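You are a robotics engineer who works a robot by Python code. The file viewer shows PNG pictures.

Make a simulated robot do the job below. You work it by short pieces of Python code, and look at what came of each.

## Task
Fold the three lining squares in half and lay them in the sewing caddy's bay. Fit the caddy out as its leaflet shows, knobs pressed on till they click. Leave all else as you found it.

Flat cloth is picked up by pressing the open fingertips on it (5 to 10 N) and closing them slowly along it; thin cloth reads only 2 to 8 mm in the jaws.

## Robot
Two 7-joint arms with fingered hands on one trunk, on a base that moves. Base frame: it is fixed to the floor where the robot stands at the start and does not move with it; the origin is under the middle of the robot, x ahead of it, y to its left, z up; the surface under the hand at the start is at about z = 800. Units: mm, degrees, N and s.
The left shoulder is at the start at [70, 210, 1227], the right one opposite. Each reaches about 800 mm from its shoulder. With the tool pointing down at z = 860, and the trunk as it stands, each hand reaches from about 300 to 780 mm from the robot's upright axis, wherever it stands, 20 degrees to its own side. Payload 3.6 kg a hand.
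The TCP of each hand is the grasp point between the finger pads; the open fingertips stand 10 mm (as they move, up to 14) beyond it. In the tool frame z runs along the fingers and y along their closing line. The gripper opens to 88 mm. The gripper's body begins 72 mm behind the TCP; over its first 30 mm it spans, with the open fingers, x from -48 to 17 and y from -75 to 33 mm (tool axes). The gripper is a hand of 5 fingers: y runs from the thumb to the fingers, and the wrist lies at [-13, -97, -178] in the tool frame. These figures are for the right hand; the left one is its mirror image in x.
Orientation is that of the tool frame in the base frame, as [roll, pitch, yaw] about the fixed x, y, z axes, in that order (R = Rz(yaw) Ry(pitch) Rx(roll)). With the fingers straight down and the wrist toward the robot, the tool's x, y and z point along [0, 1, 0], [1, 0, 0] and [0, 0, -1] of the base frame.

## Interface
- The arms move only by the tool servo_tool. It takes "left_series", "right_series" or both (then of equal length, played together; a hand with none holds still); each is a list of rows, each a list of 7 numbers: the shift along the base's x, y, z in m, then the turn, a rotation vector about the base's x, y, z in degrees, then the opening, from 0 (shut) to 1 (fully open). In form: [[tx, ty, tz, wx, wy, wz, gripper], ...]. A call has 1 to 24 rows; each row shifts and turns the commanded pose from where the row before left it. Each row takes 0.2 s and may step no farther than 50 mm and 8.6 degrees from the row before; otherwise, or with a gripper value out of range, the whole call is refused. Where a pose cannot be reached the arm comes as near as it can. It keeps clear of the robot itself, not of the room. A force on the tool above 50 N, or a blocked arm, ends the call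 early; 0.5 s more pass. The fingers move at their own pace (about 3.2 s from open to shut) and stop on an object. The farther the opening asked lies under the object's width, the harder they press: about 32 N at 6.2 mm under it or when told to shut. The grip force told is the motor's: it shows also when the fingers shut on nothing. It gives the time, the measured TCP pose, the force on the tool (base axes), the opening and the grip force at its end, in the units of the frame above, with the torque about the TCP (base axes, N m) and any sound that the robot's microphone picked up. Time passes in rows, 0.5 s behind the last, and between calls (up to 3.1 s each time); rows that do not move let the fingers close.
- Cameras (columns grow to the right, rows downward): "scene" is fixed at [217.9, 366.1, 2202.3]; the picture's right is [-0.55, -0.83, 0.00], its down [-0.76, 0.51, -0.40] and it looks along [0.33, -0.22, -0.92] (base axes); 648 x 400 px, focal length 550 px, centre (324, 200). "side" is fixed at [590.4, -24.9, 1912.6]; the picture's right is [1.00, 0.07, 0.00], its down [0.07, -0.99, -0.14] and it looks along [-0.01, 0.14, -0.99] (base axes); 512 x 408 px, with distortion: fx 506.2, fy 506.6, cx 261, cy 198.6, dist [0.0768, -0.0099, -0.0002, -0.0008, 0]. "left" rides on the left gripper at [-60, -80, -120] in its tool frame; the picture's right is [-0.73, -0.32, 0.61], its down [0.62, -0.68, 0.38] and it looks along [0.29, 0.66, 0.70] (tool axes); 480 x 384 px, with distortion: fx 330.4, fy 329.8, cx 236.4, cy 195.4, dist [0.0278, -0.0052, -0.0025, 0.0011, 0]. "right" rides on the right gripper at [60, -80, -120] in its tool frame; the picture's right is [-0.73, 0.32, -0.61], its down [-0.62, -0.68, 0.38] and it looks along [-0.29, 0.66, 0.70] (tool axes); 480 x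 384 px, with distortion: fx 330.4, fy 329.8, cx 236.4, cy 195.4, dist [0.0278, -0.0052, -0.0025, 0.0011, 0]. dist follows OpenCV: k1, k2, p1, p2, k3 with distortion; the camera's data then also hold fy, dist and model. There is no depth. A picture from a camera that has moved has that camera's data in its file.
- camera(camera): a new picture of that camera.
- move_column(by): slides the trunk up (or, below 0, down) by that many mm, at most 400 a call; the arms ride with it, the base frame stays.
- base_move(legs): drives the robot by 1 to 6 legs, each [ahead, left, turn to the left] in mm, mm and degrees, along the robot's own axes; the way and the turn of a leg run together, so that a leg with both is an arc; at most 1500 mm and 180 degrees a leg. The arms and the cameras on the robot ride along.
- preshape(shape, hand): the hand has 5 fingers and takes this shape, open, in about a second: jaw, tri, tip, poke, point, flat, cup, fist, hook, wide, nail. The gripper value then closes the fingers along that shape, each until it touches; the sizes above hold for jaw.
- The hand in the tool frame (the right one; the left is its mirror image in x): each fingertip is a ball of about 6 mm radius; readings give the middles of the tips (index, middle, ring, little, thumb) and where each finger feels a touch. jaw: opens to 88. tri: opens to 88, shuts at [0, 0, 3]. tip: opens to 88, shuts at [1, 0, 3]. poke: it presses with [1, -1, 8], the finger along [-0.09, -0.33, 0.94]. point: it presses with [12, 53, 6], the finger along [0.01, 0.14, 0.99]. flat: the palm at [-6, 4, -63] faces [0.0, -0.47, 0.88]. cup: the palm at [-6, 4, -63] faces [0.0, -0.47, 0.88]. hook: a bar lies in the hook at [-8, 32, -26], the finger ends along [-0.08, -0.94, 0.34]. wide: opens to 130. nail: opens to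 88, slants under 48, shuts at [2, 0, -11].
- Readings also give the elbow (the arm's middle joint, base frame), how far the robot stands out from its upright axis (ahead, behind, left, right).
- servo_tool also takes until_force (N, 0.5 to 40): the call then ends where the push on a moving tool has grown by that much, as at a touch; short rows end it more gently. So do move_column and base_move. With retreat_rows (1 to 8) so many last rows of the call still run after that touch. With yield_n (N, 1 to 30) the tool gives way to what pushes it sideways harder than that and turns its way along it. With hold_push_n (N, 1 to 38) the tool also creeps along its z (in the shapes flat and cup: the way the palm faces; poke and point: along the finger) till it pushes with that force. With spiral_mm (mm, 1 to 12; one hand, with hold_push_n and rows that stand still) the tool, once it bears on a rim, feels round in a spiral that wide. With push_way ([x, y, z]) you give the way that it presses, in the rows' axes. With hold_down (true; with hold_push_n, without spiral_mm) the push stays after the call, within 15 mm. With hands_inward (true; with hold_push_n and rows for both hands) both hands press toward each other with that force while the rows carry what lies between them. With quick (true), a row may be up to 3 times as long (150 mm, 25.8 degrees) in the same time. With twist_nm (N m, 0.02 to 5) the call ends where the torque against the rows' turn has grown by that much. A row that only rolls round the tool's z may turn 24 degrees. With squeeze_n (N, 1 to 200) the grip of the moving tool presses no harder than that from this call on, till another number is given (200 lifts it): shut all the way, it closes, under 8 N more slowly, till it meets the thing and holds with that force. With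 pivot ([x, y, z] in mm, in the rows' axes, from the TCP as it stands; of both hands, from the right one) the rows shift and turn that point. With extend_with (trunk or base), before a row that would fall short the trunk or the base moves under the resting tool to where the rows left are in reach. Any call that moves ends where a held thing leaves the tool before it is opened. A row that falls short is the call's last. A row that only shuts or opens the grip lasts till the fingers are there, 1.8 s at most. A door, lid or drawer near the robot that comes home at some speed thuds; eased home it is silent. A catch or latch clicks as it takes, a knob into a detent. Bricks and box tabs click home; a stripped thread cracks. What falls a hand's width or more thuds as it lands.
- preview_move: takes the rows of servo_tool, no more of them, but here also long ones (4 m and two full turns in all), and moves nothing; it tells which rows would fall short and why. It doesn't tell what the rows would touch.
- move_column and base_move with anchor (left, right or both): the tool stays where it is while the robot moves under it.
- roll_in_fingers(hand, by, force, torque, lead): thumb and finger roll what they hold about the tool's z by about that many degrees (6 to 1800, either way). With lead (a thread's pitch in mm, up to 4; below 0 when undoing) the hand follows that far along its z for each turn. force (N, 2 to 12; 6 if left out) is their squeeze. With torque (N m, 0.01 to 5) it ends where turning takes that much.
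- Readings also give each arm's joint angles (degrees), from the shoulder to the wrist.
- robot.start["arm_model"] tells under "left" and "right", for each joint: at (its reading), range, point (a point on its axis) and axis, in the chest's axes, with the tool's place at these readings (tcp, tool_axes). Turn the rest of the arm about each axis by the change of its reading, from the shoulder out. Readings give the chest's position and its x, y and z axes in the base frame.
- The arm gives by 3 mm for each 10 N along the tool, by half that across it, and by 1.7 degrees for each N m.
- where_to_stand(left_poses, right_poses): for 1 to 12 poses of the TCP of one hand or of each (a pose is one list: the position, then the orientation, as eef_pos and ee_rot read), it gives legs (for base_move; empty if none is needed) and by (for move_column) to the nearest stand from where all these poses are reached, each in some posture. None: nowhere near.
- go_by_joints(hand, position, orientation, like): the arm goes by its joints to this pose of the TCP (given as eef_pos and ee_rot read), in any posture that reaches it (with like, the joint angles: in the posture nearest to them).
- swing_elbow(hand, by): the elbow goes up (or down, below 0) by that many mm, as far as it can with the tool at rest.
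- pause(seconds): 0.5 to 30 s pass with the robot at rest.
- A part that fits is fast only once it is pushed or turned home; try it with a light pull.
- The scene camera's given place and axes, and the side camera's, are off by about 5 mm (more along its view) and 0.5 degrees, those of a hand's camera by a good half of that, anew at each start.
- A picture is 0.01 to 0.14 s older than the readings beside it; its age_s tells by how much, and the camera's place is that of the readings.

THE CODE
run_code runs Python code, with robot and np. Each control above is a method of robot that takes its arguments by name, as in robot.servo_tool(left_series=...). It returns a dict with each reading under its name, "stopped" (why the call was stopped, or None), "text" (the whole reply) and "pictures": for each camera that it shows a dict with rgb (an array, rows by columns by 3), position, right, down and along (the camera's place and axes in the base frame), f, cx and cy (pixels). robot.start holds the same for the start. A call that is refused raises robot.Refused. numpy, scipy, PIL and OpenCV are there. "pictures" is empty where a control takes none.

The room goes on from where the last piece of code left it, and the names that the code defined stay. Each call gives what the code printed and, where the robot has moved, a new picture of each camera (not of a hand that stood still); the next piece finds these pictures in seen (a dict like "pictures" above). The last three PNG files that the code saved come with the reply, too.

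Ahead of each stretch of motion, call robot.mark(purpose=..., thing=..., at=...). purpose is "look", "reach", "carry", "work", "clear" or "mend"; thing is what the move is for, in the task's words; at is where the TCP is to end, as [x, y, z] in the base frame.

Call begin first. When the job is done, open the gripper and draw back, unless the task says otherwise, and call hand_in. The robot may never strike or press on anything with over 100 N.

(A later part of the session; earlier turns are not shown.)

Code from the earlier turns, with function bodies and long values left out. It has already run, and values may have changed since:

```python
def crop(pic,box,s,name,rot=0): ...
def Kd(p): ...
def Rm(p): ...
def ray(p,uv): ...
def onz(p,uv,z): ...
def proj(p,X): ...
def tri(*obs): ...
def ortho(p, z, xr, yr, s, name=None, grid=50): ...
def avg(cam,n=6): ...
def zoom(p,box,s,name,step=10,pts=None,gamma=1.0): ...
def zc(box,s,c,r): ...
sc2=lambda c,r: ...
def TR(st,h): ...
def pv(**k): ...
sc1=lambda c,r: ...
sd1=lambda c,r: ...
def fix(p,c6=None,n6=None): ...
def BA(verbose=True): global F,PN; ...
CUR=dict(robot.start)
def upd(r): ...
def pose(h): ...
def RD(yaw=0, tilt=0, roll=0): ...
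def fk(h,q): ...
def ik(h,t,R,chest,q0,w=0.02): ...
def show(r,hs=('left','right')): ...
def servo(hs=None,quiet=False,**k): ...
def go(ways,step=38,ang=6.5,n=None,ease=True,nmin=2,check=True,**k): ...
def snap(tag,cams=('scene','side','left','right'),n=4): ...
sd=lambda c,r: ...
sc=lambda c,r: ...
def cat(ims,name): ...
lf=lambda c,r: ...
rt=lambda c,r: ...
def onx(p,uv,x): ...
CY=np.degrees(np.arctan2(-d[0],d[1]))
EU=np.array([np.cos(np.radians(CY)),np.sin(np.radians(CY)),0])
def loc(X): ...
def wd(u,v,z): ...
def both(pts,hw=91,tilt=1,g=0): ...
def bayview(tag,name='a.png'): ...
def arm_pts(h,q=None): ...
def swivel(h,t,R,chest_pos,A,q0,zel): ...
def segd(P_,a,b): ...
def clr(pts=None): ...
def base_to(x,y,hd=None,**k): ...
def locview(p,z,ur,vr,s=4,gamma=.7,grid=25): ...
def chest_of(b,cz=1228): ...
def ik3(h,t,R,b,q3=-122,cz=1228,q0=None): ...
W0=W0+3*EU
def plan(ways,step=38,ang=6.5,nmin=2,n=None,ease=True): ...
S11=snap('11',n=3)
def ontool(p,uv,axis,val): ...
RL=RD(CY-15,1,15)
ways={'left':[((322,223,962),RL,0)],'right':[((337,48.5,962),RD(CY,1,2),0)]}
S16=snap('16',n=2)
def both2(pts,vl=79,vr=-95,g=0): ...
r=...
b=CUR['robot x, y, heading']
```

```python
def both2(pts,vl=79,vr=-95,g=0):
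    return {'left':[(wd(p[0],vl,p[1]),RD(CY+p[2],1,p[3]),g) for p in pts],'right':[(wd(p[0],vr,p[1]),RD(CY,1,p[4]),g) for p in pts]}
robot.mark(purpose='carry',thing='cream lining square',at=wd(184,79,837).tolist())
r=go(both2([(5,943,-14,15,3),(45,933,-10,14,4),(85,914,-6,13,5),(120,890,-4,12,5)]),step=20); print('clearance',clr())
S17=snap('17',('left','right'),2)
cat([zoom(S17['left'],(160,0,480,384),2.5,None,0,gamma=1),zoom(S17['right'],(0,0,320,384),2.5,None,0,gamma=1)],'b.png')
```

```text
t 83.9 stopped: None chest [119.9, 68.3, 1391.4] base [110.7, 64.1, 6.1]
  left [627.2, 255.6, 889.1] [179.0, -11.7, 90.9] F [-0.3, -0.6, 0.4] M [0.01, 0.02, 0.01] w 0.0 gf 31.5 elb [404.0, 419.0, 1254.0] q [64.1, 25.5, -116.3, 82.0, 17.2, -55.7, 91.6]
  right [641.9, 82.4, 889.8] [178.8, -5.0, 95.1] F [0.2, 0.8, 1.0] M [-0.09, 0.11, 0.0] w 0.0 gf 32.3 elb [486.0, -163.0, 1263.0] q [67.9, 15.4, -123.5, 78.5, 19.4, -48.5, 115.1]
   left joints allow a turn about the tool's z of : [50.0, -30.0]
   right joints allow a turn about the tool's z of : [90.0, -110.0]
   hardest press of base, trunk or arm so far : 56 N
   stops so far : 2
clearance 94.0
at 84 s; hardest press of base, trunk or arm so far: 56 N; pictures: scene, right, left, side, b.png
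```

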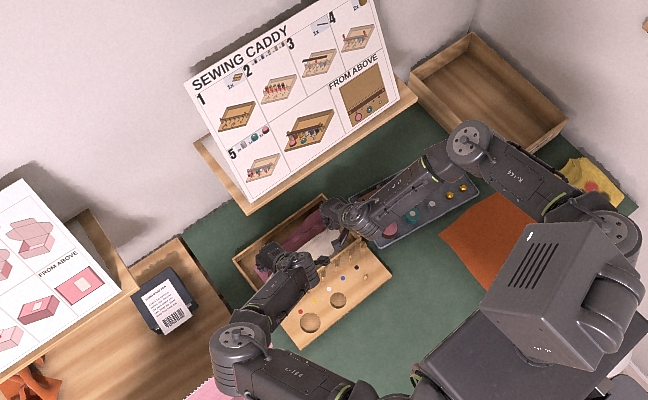

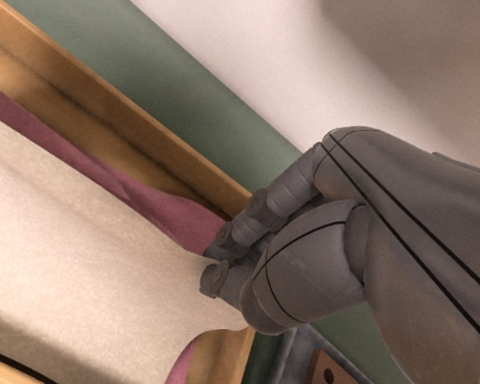

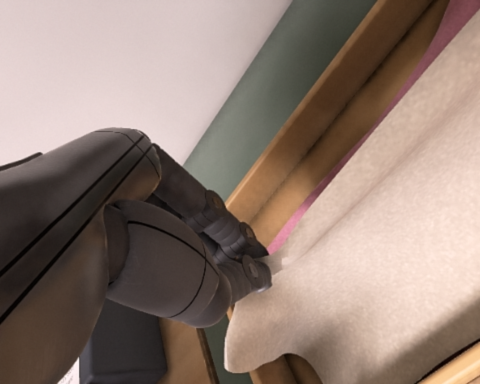

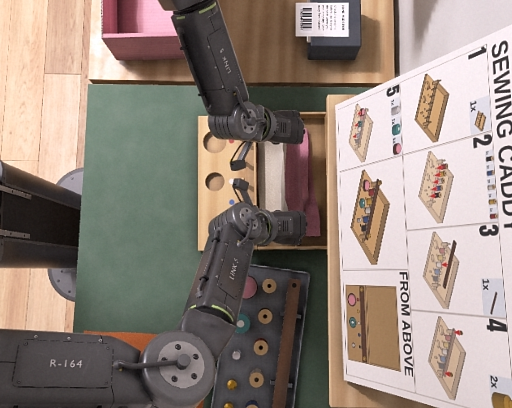

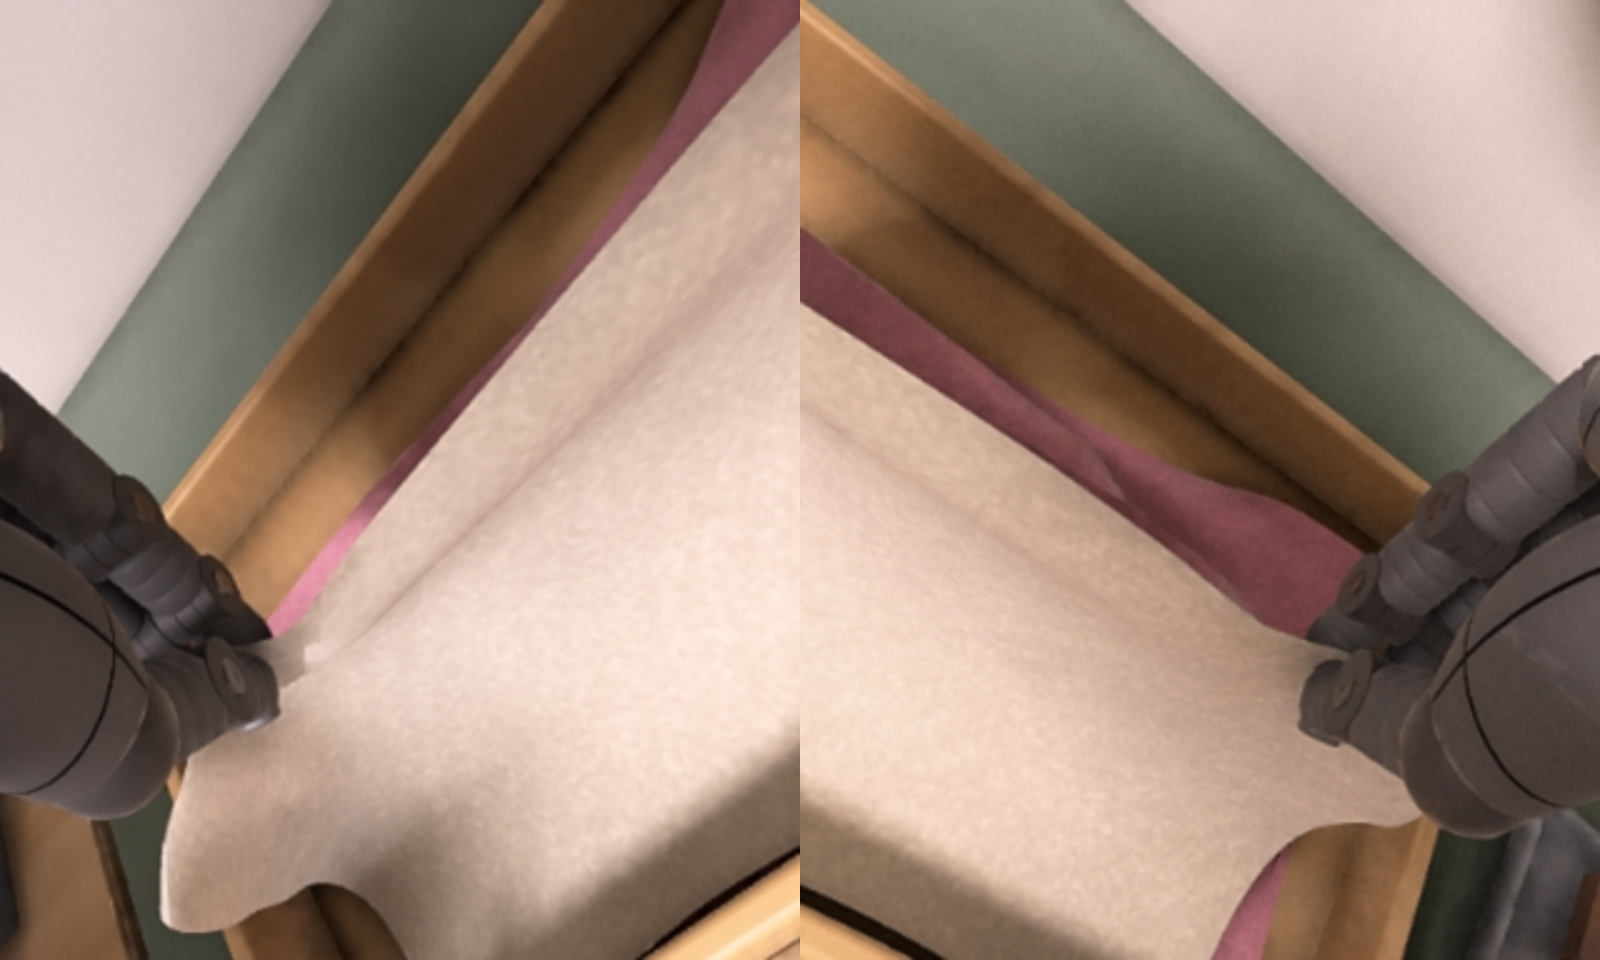

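```python
robot.mark(purpose='carry',thing='cream lining square',at=wd(184,79,836).tolist())
r=upd(robot.swing_elbow(hand='left',by=45)); show(r,('left',)); print('clearance',clr())
r=go(both2([(150,868,-3,10,4),(173,848,-2,8,3),(184,836,-2,7,3)]),step=16); print('clearance',clr())
S18=bayview('18'); S18.update(snap('18',('left','right'),2))
cat([zoom(S18['left'],(160,0,480,384),2.5,None,0,gamma=1),zoom(S18['right'],(0,0,320,384),2.5,None,0,gamma=1)],'b.png')
```

```text
t 85.1 stopped: None chest [120.0, 67.8, 1391.6] base [110.7, 64.1, 6.1]
  left [627.6, 256.0, 889.5] [178.9, -11.6, 91.0] F [-0.3, -0.6, -0.1] M [-0.01, -0.01, -0.01] w 0.0 gf 32.7 elb [438.0, 386.0, 1299.0] q [76.0, 17.4, -137.3, 82.1, 22.8, -50.6, 108.8]
   hardest press of base, trunk or arm so far : 56 N
   stops so far : 2
clearance 122.0
t 87.1 stopped: None chest [119.9, 68.4, 1390.0] base [110.7, 64.1, 6.1]
  left [691.2, 261.3, 835.4] [179.3, -7.3, 92.6] F [-0.1, -0.3, 0.2] M [0.02, 0.03, 0.02] w 0.0 gf 31.3 elb [414.0, 350.0, 1224.0] q [59.8, 12.0, -120.2, 48.1, 27.0, -33.2, 89.1]
  right [705.9, 88.4, 835.6] [179.3, -3.1, 95.1] F [-0.3, 0.1, 0.2] M [0.01, 0.0, 0.01] w 0.0 gf 31.5 elb [456.0, -96.0, 1213.0] q [57.3, 2.6, -118.1, 40.5, 30.2, -30.7, 95.8]
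   left joints allow a turn about the tool's z of : [30.0, -40.0]
   right joints allow a turn about the tool's z of : [30.0, -40.0]
   hardest press of base, trunk or arm so far : 56 N
   stops so far : 2
clearance 91.0
at 87 s; hardest press of base, trunk or arm so far: 56 N; pictures: scene, right, left, side, a.png, b.png
```

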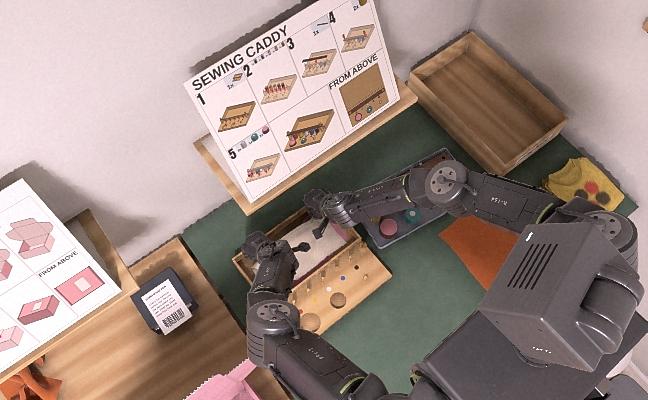

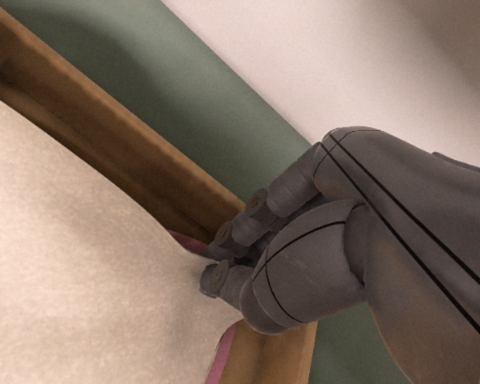

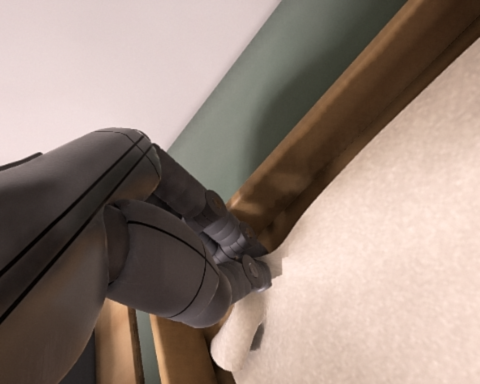

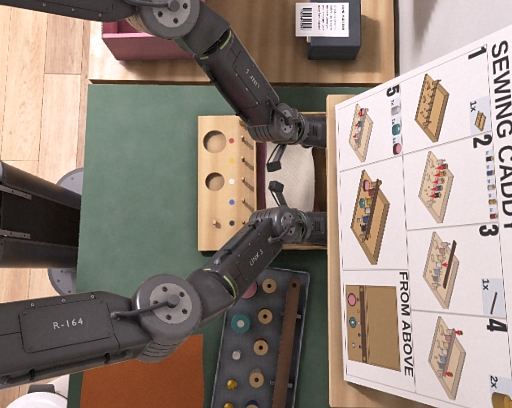

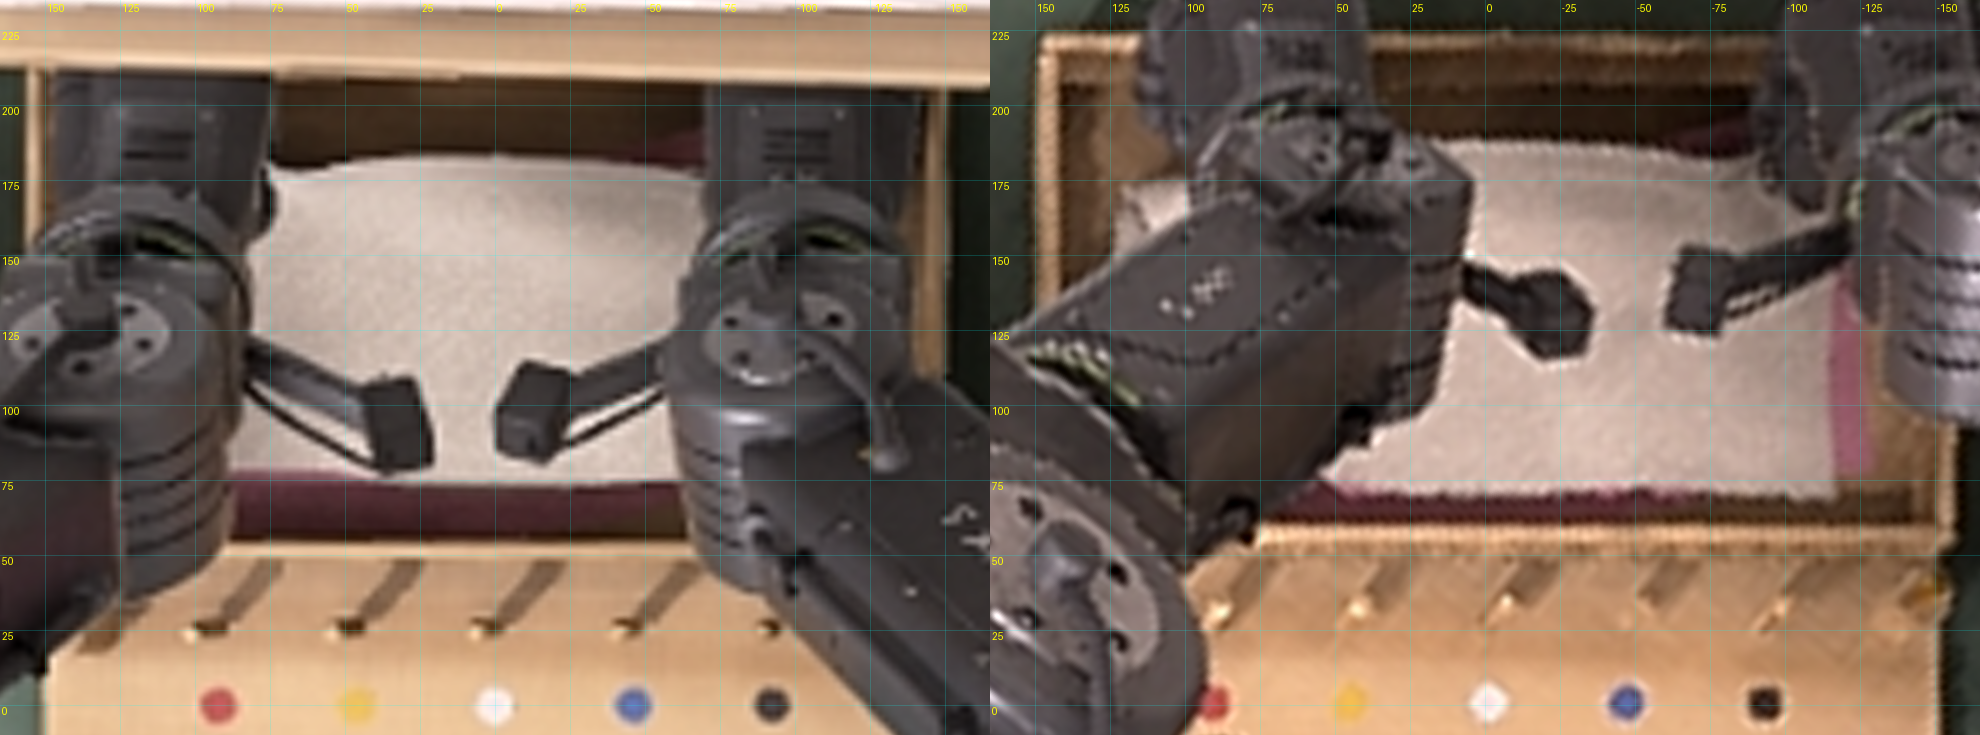

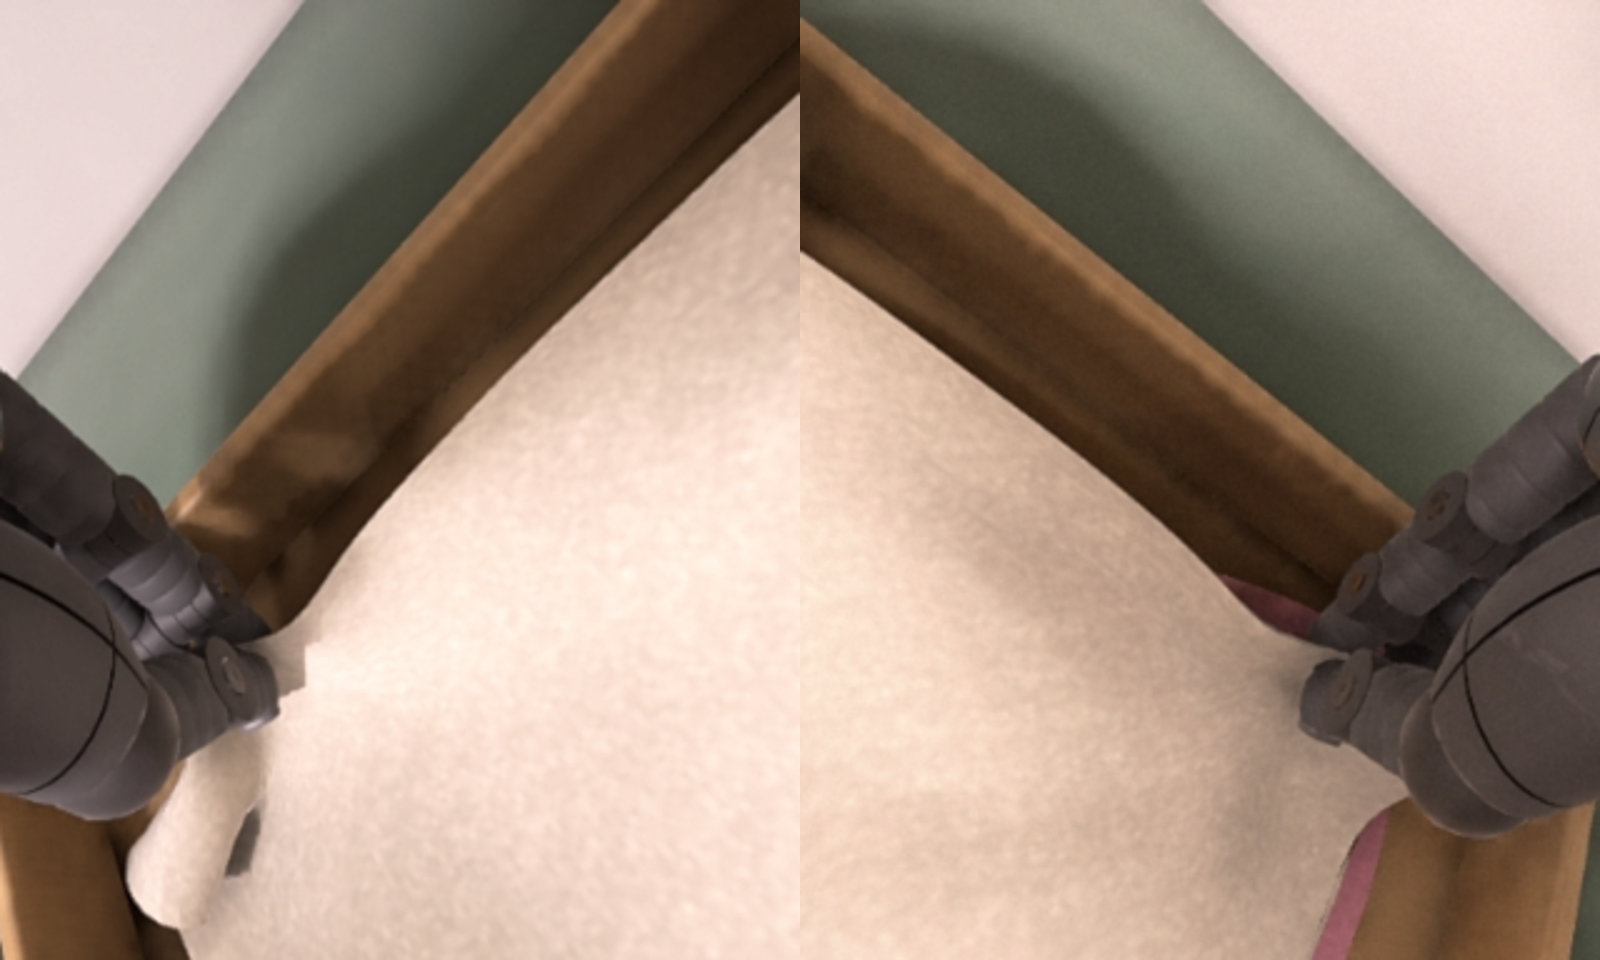

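```python
robot.mark(purpose='clear',thing='cream lining square',at=[470,-20,950])
d=-4*EU/1000
rows=[[*d,0,0,0,.22],[0,0,0,0,0,0,.22],[0,0,0,0,0,0,.22]]
r=servo(left_series=rows,right_series=rows,quiet=True); print(r['stopped'],CUR['left_gripper_width'],CUR['right_gripper_width'])
r=go({'left':[(wd(183,77,868),None,.22),(wd(150,20,925),RD(CY,1,4),.45),((560,60,955),RD(3,1),.45),((490,-30,955),RD(2,.8),.45)],
      'right':[(wd(183,-97,868),None,.22),(wd(150,-160,925),RD(CY,1,0),.45),((572,-122,955),RD(3,1),.45),((500,-212,955),RD(2,.8),.45)]},step=34); print('clearance',clr())
S19=bayview('19')
```

```text
None 18.9 18.9
t 92.6 stopped: None chest [118.6, 65.3, 1391.5] base [110.7, 64.1, 6.1]
  left [489.5, -30.4, 955.1] [179.2, -0.2, 92.2] F [-0.2, 0.2, 0.4] M [0.0, 0.01, 0.0] w 37.9 gf 0.1 elb [442.0, 232.0, 1271.0] q [69.1, -10.8, -122.8, 91.8, 30.4, -81.2, 121.5]
  right [500.2, -212.3, 955.7] [179.0, -0.1, 91.9] F [0.6, 0.3, 0.9] M [-0.04, 0.14, -0.01] w 38.6 gf 0.0 elb [314.0, -418.0, 1338.0] q [64.6, 77.1, -122.9, 123.5, -7.2, -47.9, 105.3]
   left joints allow a turn about the tool's z of : [150.0, -20.0]
   right joints allow a turn about the tool's z of : [40.0, -50.0]
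   hardest press of base, trunk or arm so far : 56 N
   stops so far : 2
clearance 231.0
at 93 s; hardest press of base, trunk or arm so far: 56 N; pictures: scene, right, left, side, a.png
```

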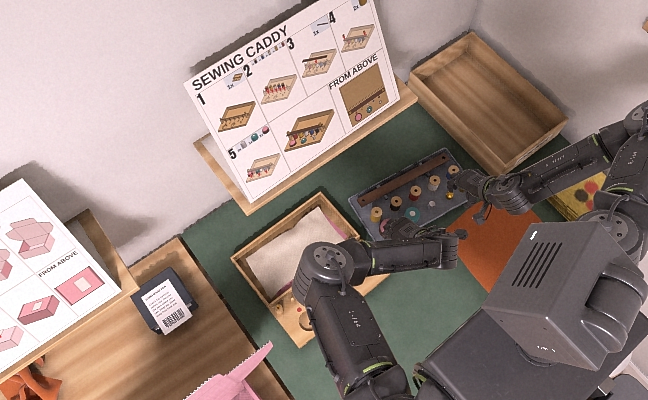

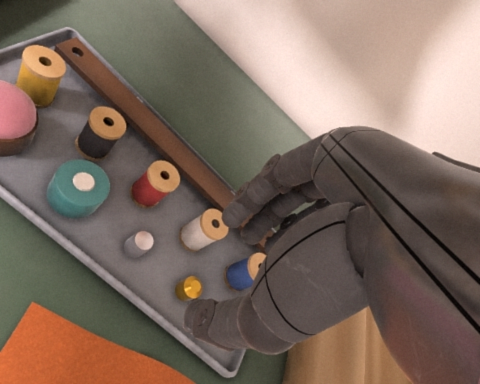

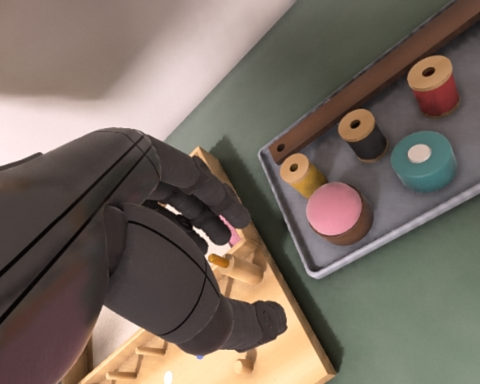

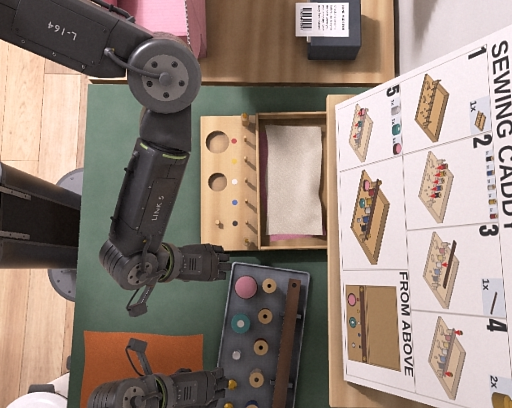

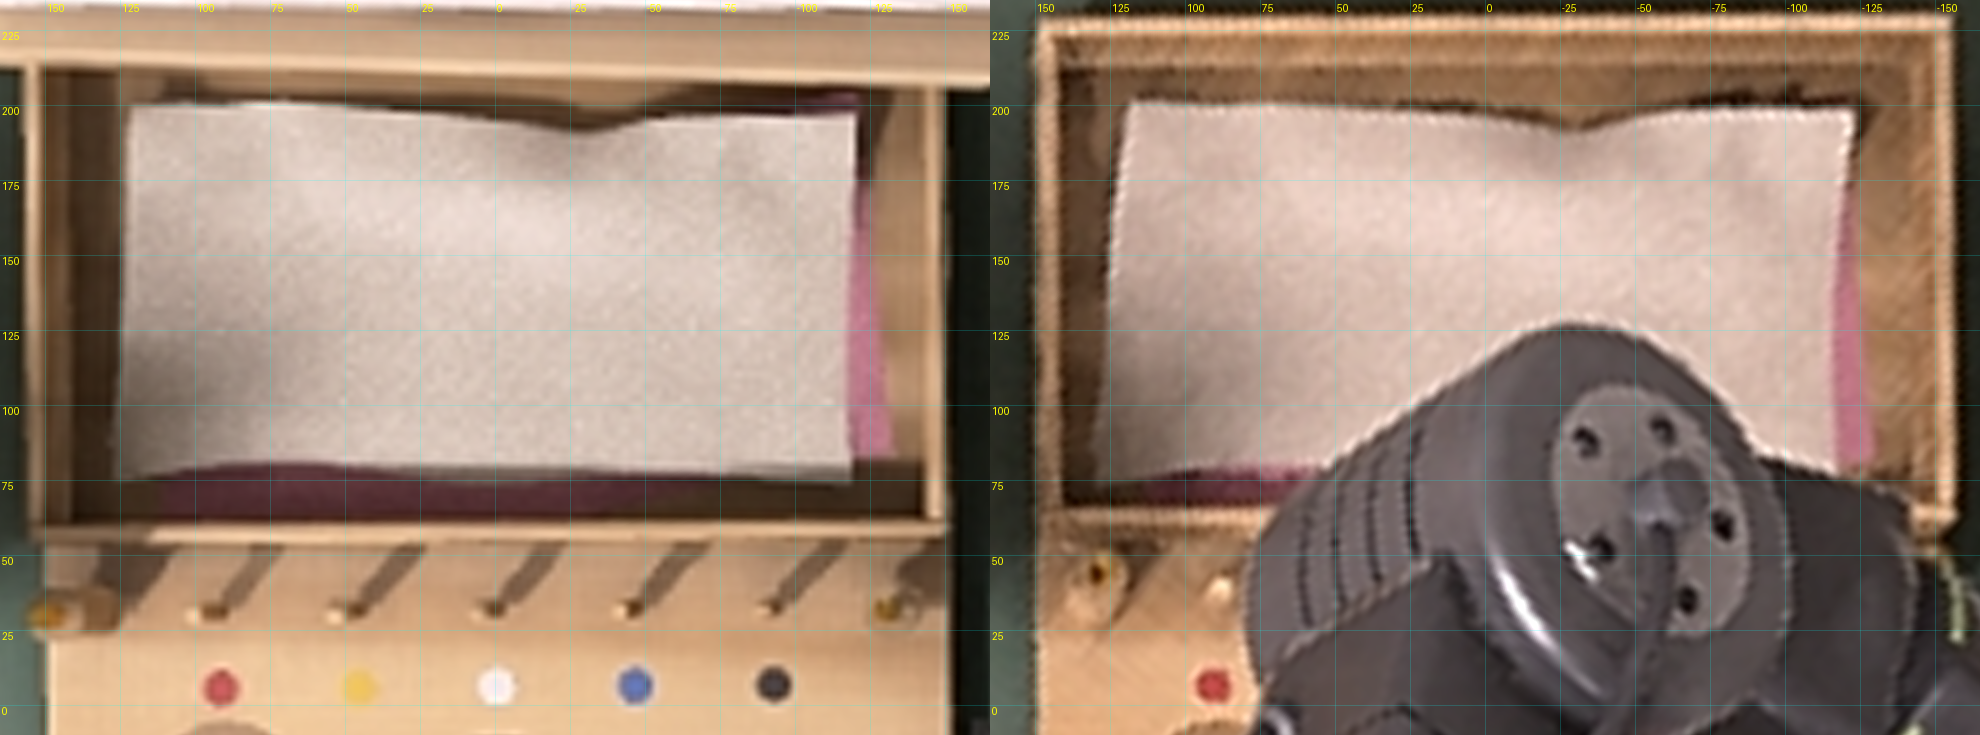

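```python
S19.update(snap('19',('left','right'),4))
W0=W0+6*EU
SC=fix(S11['scene'])
zoom(S11['scene'],(440,0,648,360),4,'a.png',20,gamma=.8)
ortho(SC,801,(200,520),(-460,-140),3,'c.png',25)
print('skirting',onz(SC,(543,290),0),onz(SC,(556,303),0),onz(SC,(553,281),80),onz(SC,(572,299),80))
for b in [(-45,-55,-8),(-45,-55,0),(-60,-70,0),(-80,-70,3),(-45,-75,-4)]:
  for z,x in((810,362),(965,362)):
    ql,el,pl=ik3('left',np.array([x,-208,z]),RD(2),b,-122,1390); qr,er,pr=ik3('right',np.array([x,-388,z]),RD(2),b,-120,1390)
    print(b,z,ql.round(0),round(el,1),qr.round(0),round(er,1),pr[3])
```

```text
skirting [ 199.1 -674.4    0. ] [ 130.5 -681.1    0. ] [ 204.9 -694.1   80. ] [ 110.8 -705.5   80. ]
(-45, -55, -8) 810 [  47.  -13. -122.   48.   22.  -61.  118.] 0.0 [  54.   45. -120.   77.  -16.  -26.  116.] 0.0 [ 144.5 -494.4 1238.5]
(-45, -55, -8) 965 [  74.   -7. -122.   87.   39.  -79.  125.] 0.0 [  74.   64. -120.  110.   14.  -36.   84.] 0.0 [ 101.4 -555.8 1331.6]
(-45, -55, 0) 810 [  42.  -23. -122.   35.   21.  -55.  109.] 0.0 [  51.   53. -120.   82.  -23.  -29.  126.] 0.0 [ 171.  -496.4 1248.9]
(-45, -55, 0) 965 [  73.  -15. -122.   80.   40.  -76.  119.] 0.0 [  71.   75. -120.  114.    8.  -36.   90.] 0.0 [ 114.9 -556.5 1342. ]
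(-60, -70, 0) 810 [  44.  -20. -122.   37.   22.  -54.  109.] 0.0 [  52.   50. -120.   81.  -19.  -29.  123.] 0.0 [ 166.8 -501.7 1245.4]
(-60, -70, 0) 965 [  74.  -12. -122.   81.   39.  -74.  119.] 0.0 [  72.   71. -120.  113.   10.  -38.   90.] 0.0 [ 117.9 -564.3 1338. ]
(-80, -70, 3) 810 [ 36. -23. -98.  27.   3. -48.  95.] 5.4 [  52.   51. -120.   79.  -19.  -28.  126.] 0.0 [ 165.9 -493.5 1248. ]
(-80, -70, 3) 965 [  73.  -15. -122.   75.   41.  -70.  114.] 0.0 [  72.   73. -120.  111.   11.  -36.   90.] 0.0 [ 115.9 -558.3 1341.3]
(-45, -75, -4) 810 [  47.  -13. -122.   50.   20.  -60.  116.] 0.0 [  52.   47. -120.   81.  -16.  -30.  119.] 0.0 [ 162.5 -510.5 1240.2]
(-45, -75, -4) 965 [  74.   -7. -122.   88.   38.  -78.  123.] 0.0 [  72.   67. -120.  114.   10.  -39.   89.] 0.0 [ 118.8 -572.  1332.2]
at 93 s; hardest press of base, trunk or arm so far: 56 N; pictures: a.png, c.png
```

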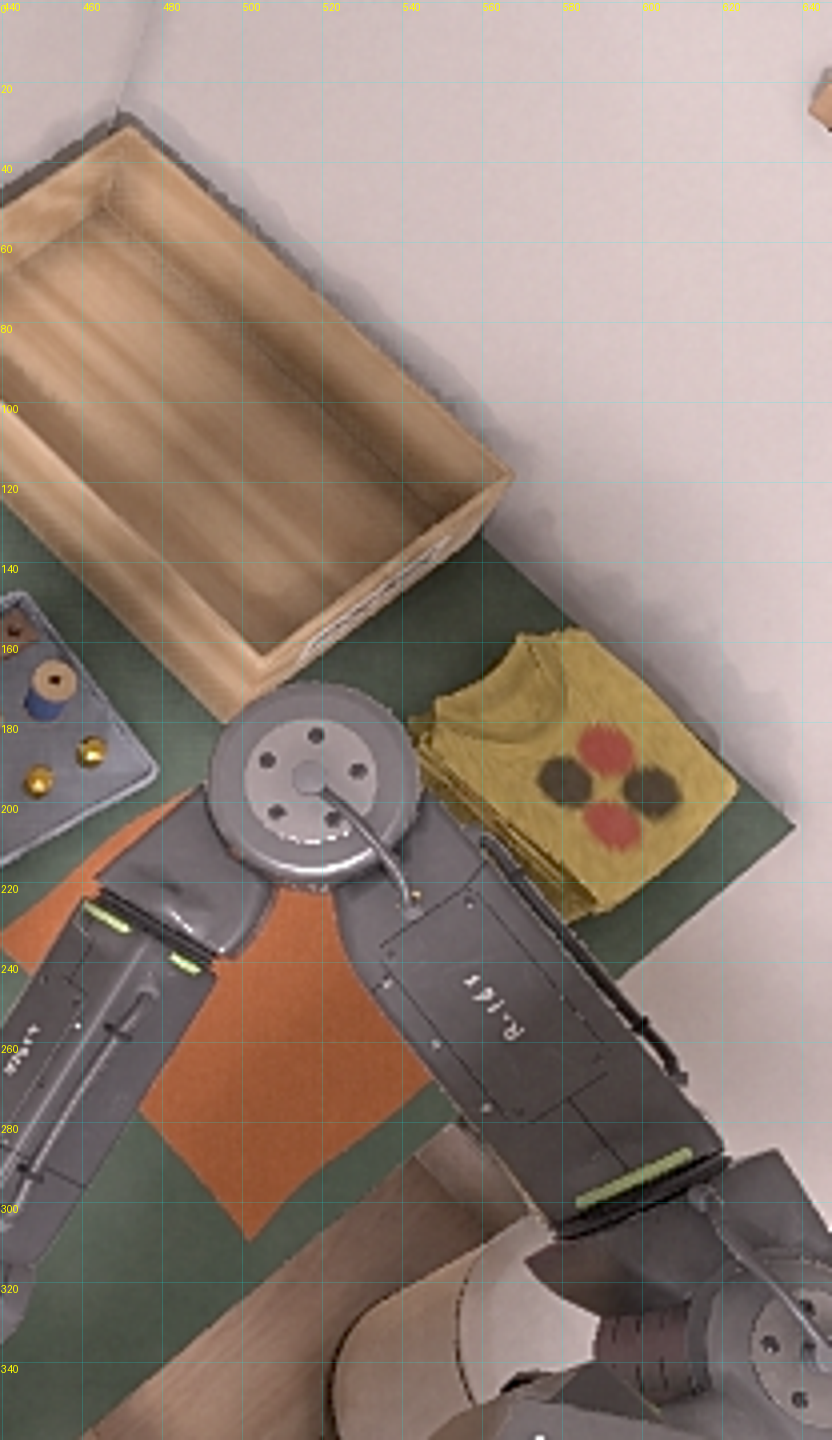

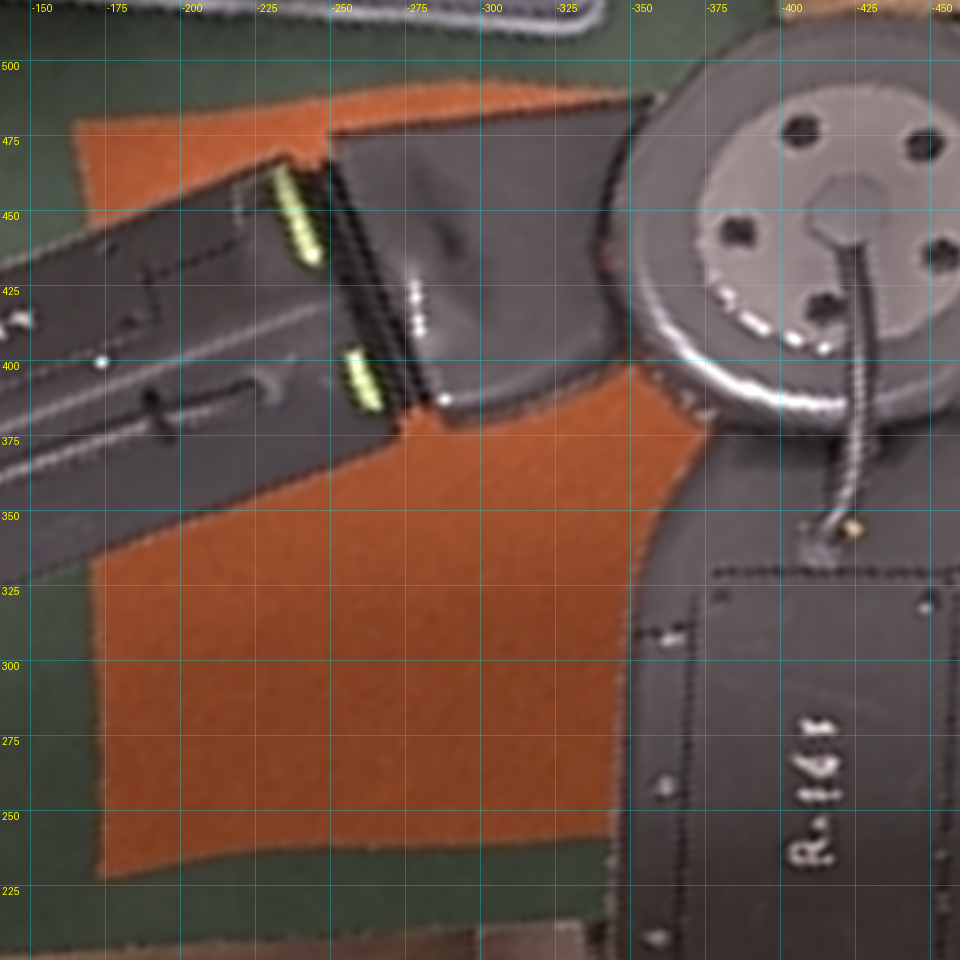

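```python
robot.mark(purpose='reach',thing='orange lining square',at=[359,-209,815])
r=base_to(-40,-50,-6)
if r['stopped'] is None:
    r=go({'left':[((355,-209,860),RD(2,.8),.45),((359,-209,820),None,.45)],
          'right':[((358,-390,860),RD(2,.8),.45),((365.5,-390,820),None,.45)]},step=32)
    print(CUR['left_fingertips'],CUR['right_fingertips'])
```

```text
t 95.3 stopped: stopped in leg 1: the robot was blocked (no touch is felt); the commanded pose is now the measured one chest [-23.5, -46.5, 1391.5] base [-23.6, -45.4, -5.9]
  left [320.4, -215.1, 955.0] [179.2, -0.2, 80.5] F [-0.2, 0.3, 0.7] M [-0.01, 0.02, -0.03] w 37.9 gf 0.0 elb [327.0, 51.0, 1271.0] q [69.1, -10.7, -122.8, 91.8, 30.4, -81.1, 121.5]
  right [294.7, -394.4, 956.1] [179.2, -0.1, 80.2] F [0.5, -0.2, 0.7] M [0.02, 0.11, 0.02] w 38.6 gf 0.1 elb [72.0, -559.0, 1338.0] q [64.7, 76.9, -122.8, 123.6, -6.6, -48.1, 105.0]
   the right forearm leant on something, up to 25 N : 
   hardest press of base, trunk or arm so far : 56 N
   stops so far : 3
   stopped in leg 1 : the robot was blocked (no touch is felt); the commanded pose is now the measured one
at 95 s; hardest press of base, trunk or arm so far: 56 N; pictures: scene, right, left, side
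```

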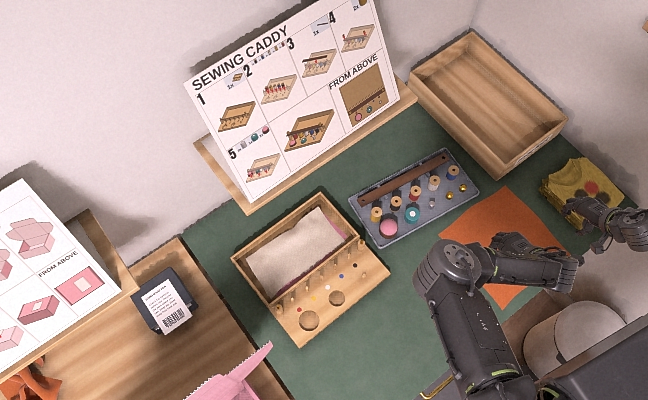

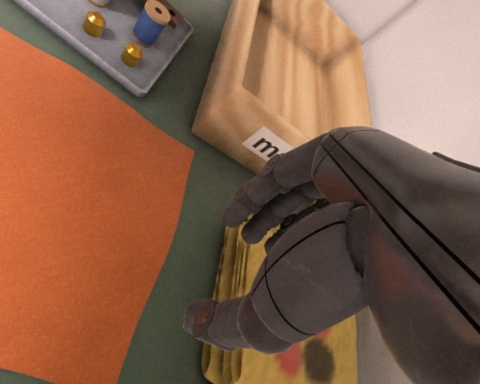

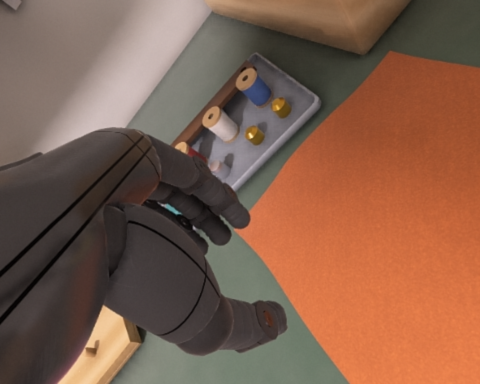

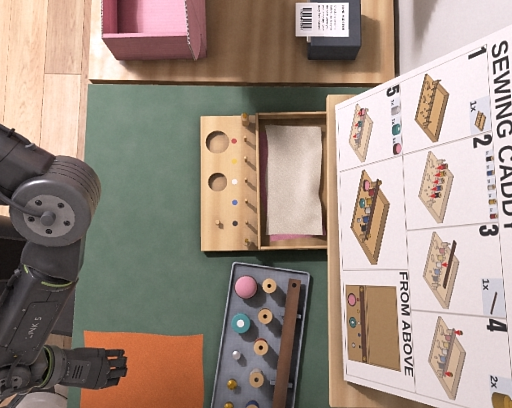

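```python
S20=snap('20',n=3)
SC=fix(S20['scene'])
for z in (1100,1200,1300,1400,1500): print(z,onz(SC,(642,26),z),onz(SC,(647,200),z),onz(SC,(647,300),z))
print(arm_pts('right')); print(CUR['stands out'])
cat([zoom(S20['scene'],(548,0,648,100),6,None,10),zoom(S20['scene'],(548,170,648,270),6,None,10)],'a.png')
b=CUR['robot x, y, heading']
for z,y in ((810,-390),(880,-390),(925,-390),(950,-350),(965,-300)):
    for q3 in (-120,-135):
        qr,er,pr=ik3('right',np.array([365,y,z]),RD(2),b,q3,1391); print(z,y,q3,pr[3],pr[4],round(er,1))
```

```text
1100 [ 575.1 -827.1 1100. ] [ 232.7 -478.1 1100. ] [  78.7 -313.1 1100. ]
1200 [ 542.9 -718.4 1200. ] [ 231.7 -401.2 1200. ] [  91.7 -251.2 1200. ]
1300 [ 510.7 -609.7 1300. ] [ 230.7 -324.3 1300. ] [ 104.7 -189.4 1300. ]
1400 [ 478.5 -501.1 1400. ] [ 229.6 -247.4 1400. ] [ 117.7 -127.5 1400. ]
1500 [ 446.3 -392.4 1500. ] [ 228.6 -170.5 1500. ] [ 130.7  -65.6 1500. ]
(array([[  29. , -196.1, 1391.3],
       [  22.3, -263.6, 1391.1],
       [  32.3, -354.7, 1381.9],
       [  70.9, -563. , 1336.1],
       [ 117.2, -522.6, 1260.2],
       [ 192. , -390.8, 1132.7],
       [ 225.4, -396.4, 1089.4]]), array([ 292.6, -395. ,  956.6]))
[420.0, 270.0, 270.0, 580.0]
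810 -390 -120 [ 160.5 -495.4 1244.7] [ 202.6 -484.4 1157.2] 0.0
810 -390 -135 [ 189.3 -484.4 1258.4] [ 224.7 -475.9 1167.7] 0.0
880 -390 -120 [ 140.9 -528.5 1290.9] [ 189.7 -506.  1209.3] 0.0
880 -390 -135 [ 168.6 -520.3 1308. ] [ 210.3 -500.  1222. ] 0.0
925 -390 -120 [ 124.2 -543.6 1317. ] [ 178.9 -515.8 1240.9] 0.0
925 -390 -135 [ 148.6 -537.7 1335. ] [ 196.7 -511.5 1254.1] 0.0
950 -350 -120 [ 134.8 -540.5 1320.9] [ 188.  -499.  1250.2] 0.0
950 -350 -135 [ 160.5 -533.3 1342.2] [ 206.6 -493.8 1265.6] 0.0
965 -300 -120 [ 161.7 -526.5 1315.7] [ 208.4 -470.8 1250.4] 0.0
965 -300 -135 [ 191.2 -515.2 1342.7] [ 229.6 -462.8 1269.8] 0.0
at 95 s; hardest press of base, trunk or arm so far: 56 N; pictures: a.png
```

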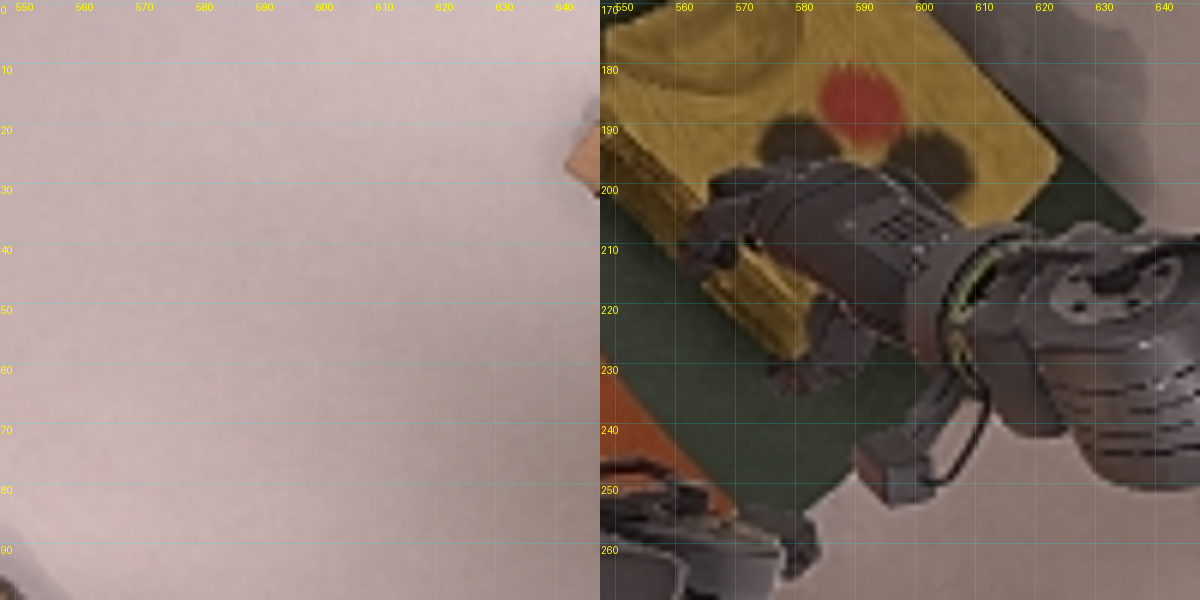

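```python
robot.mark(purpose='reach',thing='orange lining square',at=[359,-209,815])
r=go({'left':[((355,-209,865),RD(2,.8),.45),((359,-209,820),None,.45)],
      'right':[((358,-390,865),RD(2,.8),.45),((365.5,-390,820),None,.45)]},step=30)
print(CUR['left_fingertips'],CUR['right_fingertips'])
if r['stopped'] is None:
    robot.mark(purpose='work',thing='orange lining square',at=[359,-209,809])
    rows=[[0,0,-.005,0,0,0,.45]]+[[0,0,0,0,0,0,.45]]*7
    r=servo(left_series=rows,right_series=rows,hold_push_n=7)
    rows=[[0,0,0,0,0,0,0]]*3
    r=servo(left_series=rows,right_series=rows,hold_push_n=7)
    print(CUR['left_fingertips'],CUR['right_fingertips'])
    S21=snap('21',n=2)
    ortho(fix(S21['scene']),801,(200,520),(-460,-140),3,'a.png',25)
    cat([zoom(S21['left'],(160,0,480,384),2.5,None,0),zoom(S21['right'],(0,0,320,384),2.5,None,0)],'b.png')
```

```text
t 97.3 stopped: None chest [-22.9, -46.3, 1391.2] base [-23.6, -45.4, -5.9]
  left [359.5, -208.1, 819.5] [179.2, -0.2, 92.2] F [-0.3, -0.3, 0.3] M [0.04, -0.01, 0.02] w 37.9 gf 0.0 elb [238.0, 40.0, 1166.0] q [41.5, -14.2, -112.8, 50.5, 11.8, -67.1, 113.0]
  right [365.8, -389.6, 820.2] [179.2, -0.1, 91.9] F [1.0, 0.6, 0.5] M [-0.07, 0.16, 0.0] w 38.6 gf 0.1 elb [151.0, -501.9, 1249.0] q [50.2, 52.7, -116.2, 84.0, -21.2, -27.8, 117.9]
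   left joints allow a turn about the tool's z of : [120.0, 0.0]
   right joints allow a turn about the tool's z of : [140.0, -130.0]
   hardest press of base, trunk or arm so far : 56 N
   stops so far : 3
[[-5.2, 25.9, 2.5], [9.0, 25.0, 3.5], [24.1, 25.5, 0.9], [35.2, 28.3, -9.6], [0.1, -26.5, 2.3]] [[4.8, 26.3, 3.5], [-9.4, 25.5, 3.7], [-22.7, 26.0, 1.4], [-35.7, 27.4, -10.3], [0.3, -26.1, 3.4]]
t 98.5 stopped: stopped in row 4 (right hand): the arm was blocked; the commanded pose is now the measured one chest [-22.9, -46.4, 1391.2] base [-23.6, -45.4, -5.9]
  left [361.3, -208.6, 811.5] [179.2, -0.2, 92.1] F [-0.3, 0.2, -0.2] M [-0.01, -0.05, -0.01] w 37.9 gf 0.0 elb [231.0, 34.0, 1164.0] q [40.3, -15.4, -112.9, 46.6, 11.3, -64.8, 112.8]
  right [366.3, -390.2, 811.0] [179.2, -0.1, 91.8] F [-0.2, 0.0, 0.8] M [-0.01, 0.04, 0.01] w 38.8 gf 0.0 elb [151.0, -497.0, 1242.0] q [48.4, 51.5, -114.9, 81.4, -22.7, -27.0, 119.2]
   left_mean force : [0.58, -0.09, -0.09]
   right_mean force : [0.59, 0.17, 0.5]
   left joints allow a turn about the tool's z of : [110.0, 0.0]
   right joints allow a turn about the tool's z of : [150.0, -110.0]
   the left upper arm leant on something, up to 44 N : 
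   hardest press of base, trunk or arm so far : 56 N
   stops so far : 4
   stopped in row 4 (right hand) : the arm was blocked; the commanded pose is now the measured one
t 100.8 stopped: stopped in row 3 (right hand): the arm was blocked; the commanded pose is now the measured one chest [-22.8, -46.6, 1391.1] base [-23.6, -45.4, -5.9]
  left [363.5, -207.3, 810.5] [179.2, -0.2, 92.1] F [-0.4, 0.0, 0.4] M [0.02, -0.01, 0.02] w 0.0 gf 32.0 elb [232.0, 35.0, 1164.0] q [40.4, -15.3, -112.8, 46.3, 11.3, -64.4, 112.6]
  right [366.5, -390.3, 810.8] [179.2, -0.1, 91.8] F [0.7, 0.1, 1.0] M [-0.03, 0.16, 0.02] w 0.0 gf 32.6 elb [151.0, -497.0, 1242.0] q [48.4, 51.5, -114.8, 81.4, -22.7, -27.0, 119.1]
   left_mean force : [-0.66, -0.12, 1.37]
   right_mean force : [0.29, 0.15, 1.37]
   left joints allow a turn about the tool's z of : [110.0, 0.0]
   right joints allow a turn about the tool's z of : [150.0, -110.0]
   the left upper arm leant on something, up to 47 N : 
   hardest press of base, trunk or arm so far : 56 N
   stops so far : 5
   stopped in row 3 (right hand) : the arm was blocked; the commanded pose is now the measured one
[[-5.6, 1.6, 3.5], [9.6, 0.0, 3.5], [23.6, -1.1, 0.2], [35.4, 2.0, -11.2], [1.1, 5.4, -0.1]] [[4.7, 0.3, 3.9], [-8.6, 1.3, 2.5], [-22.9, -2.1, -0.2], [-35.4, 0.3, -9.8], [-0.4, 2.5, 3.5]]
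at 102 s; hardest press of base, trunk or arm so far: 56 N; pictures: scene, right, left, side, a.png, b.png
```

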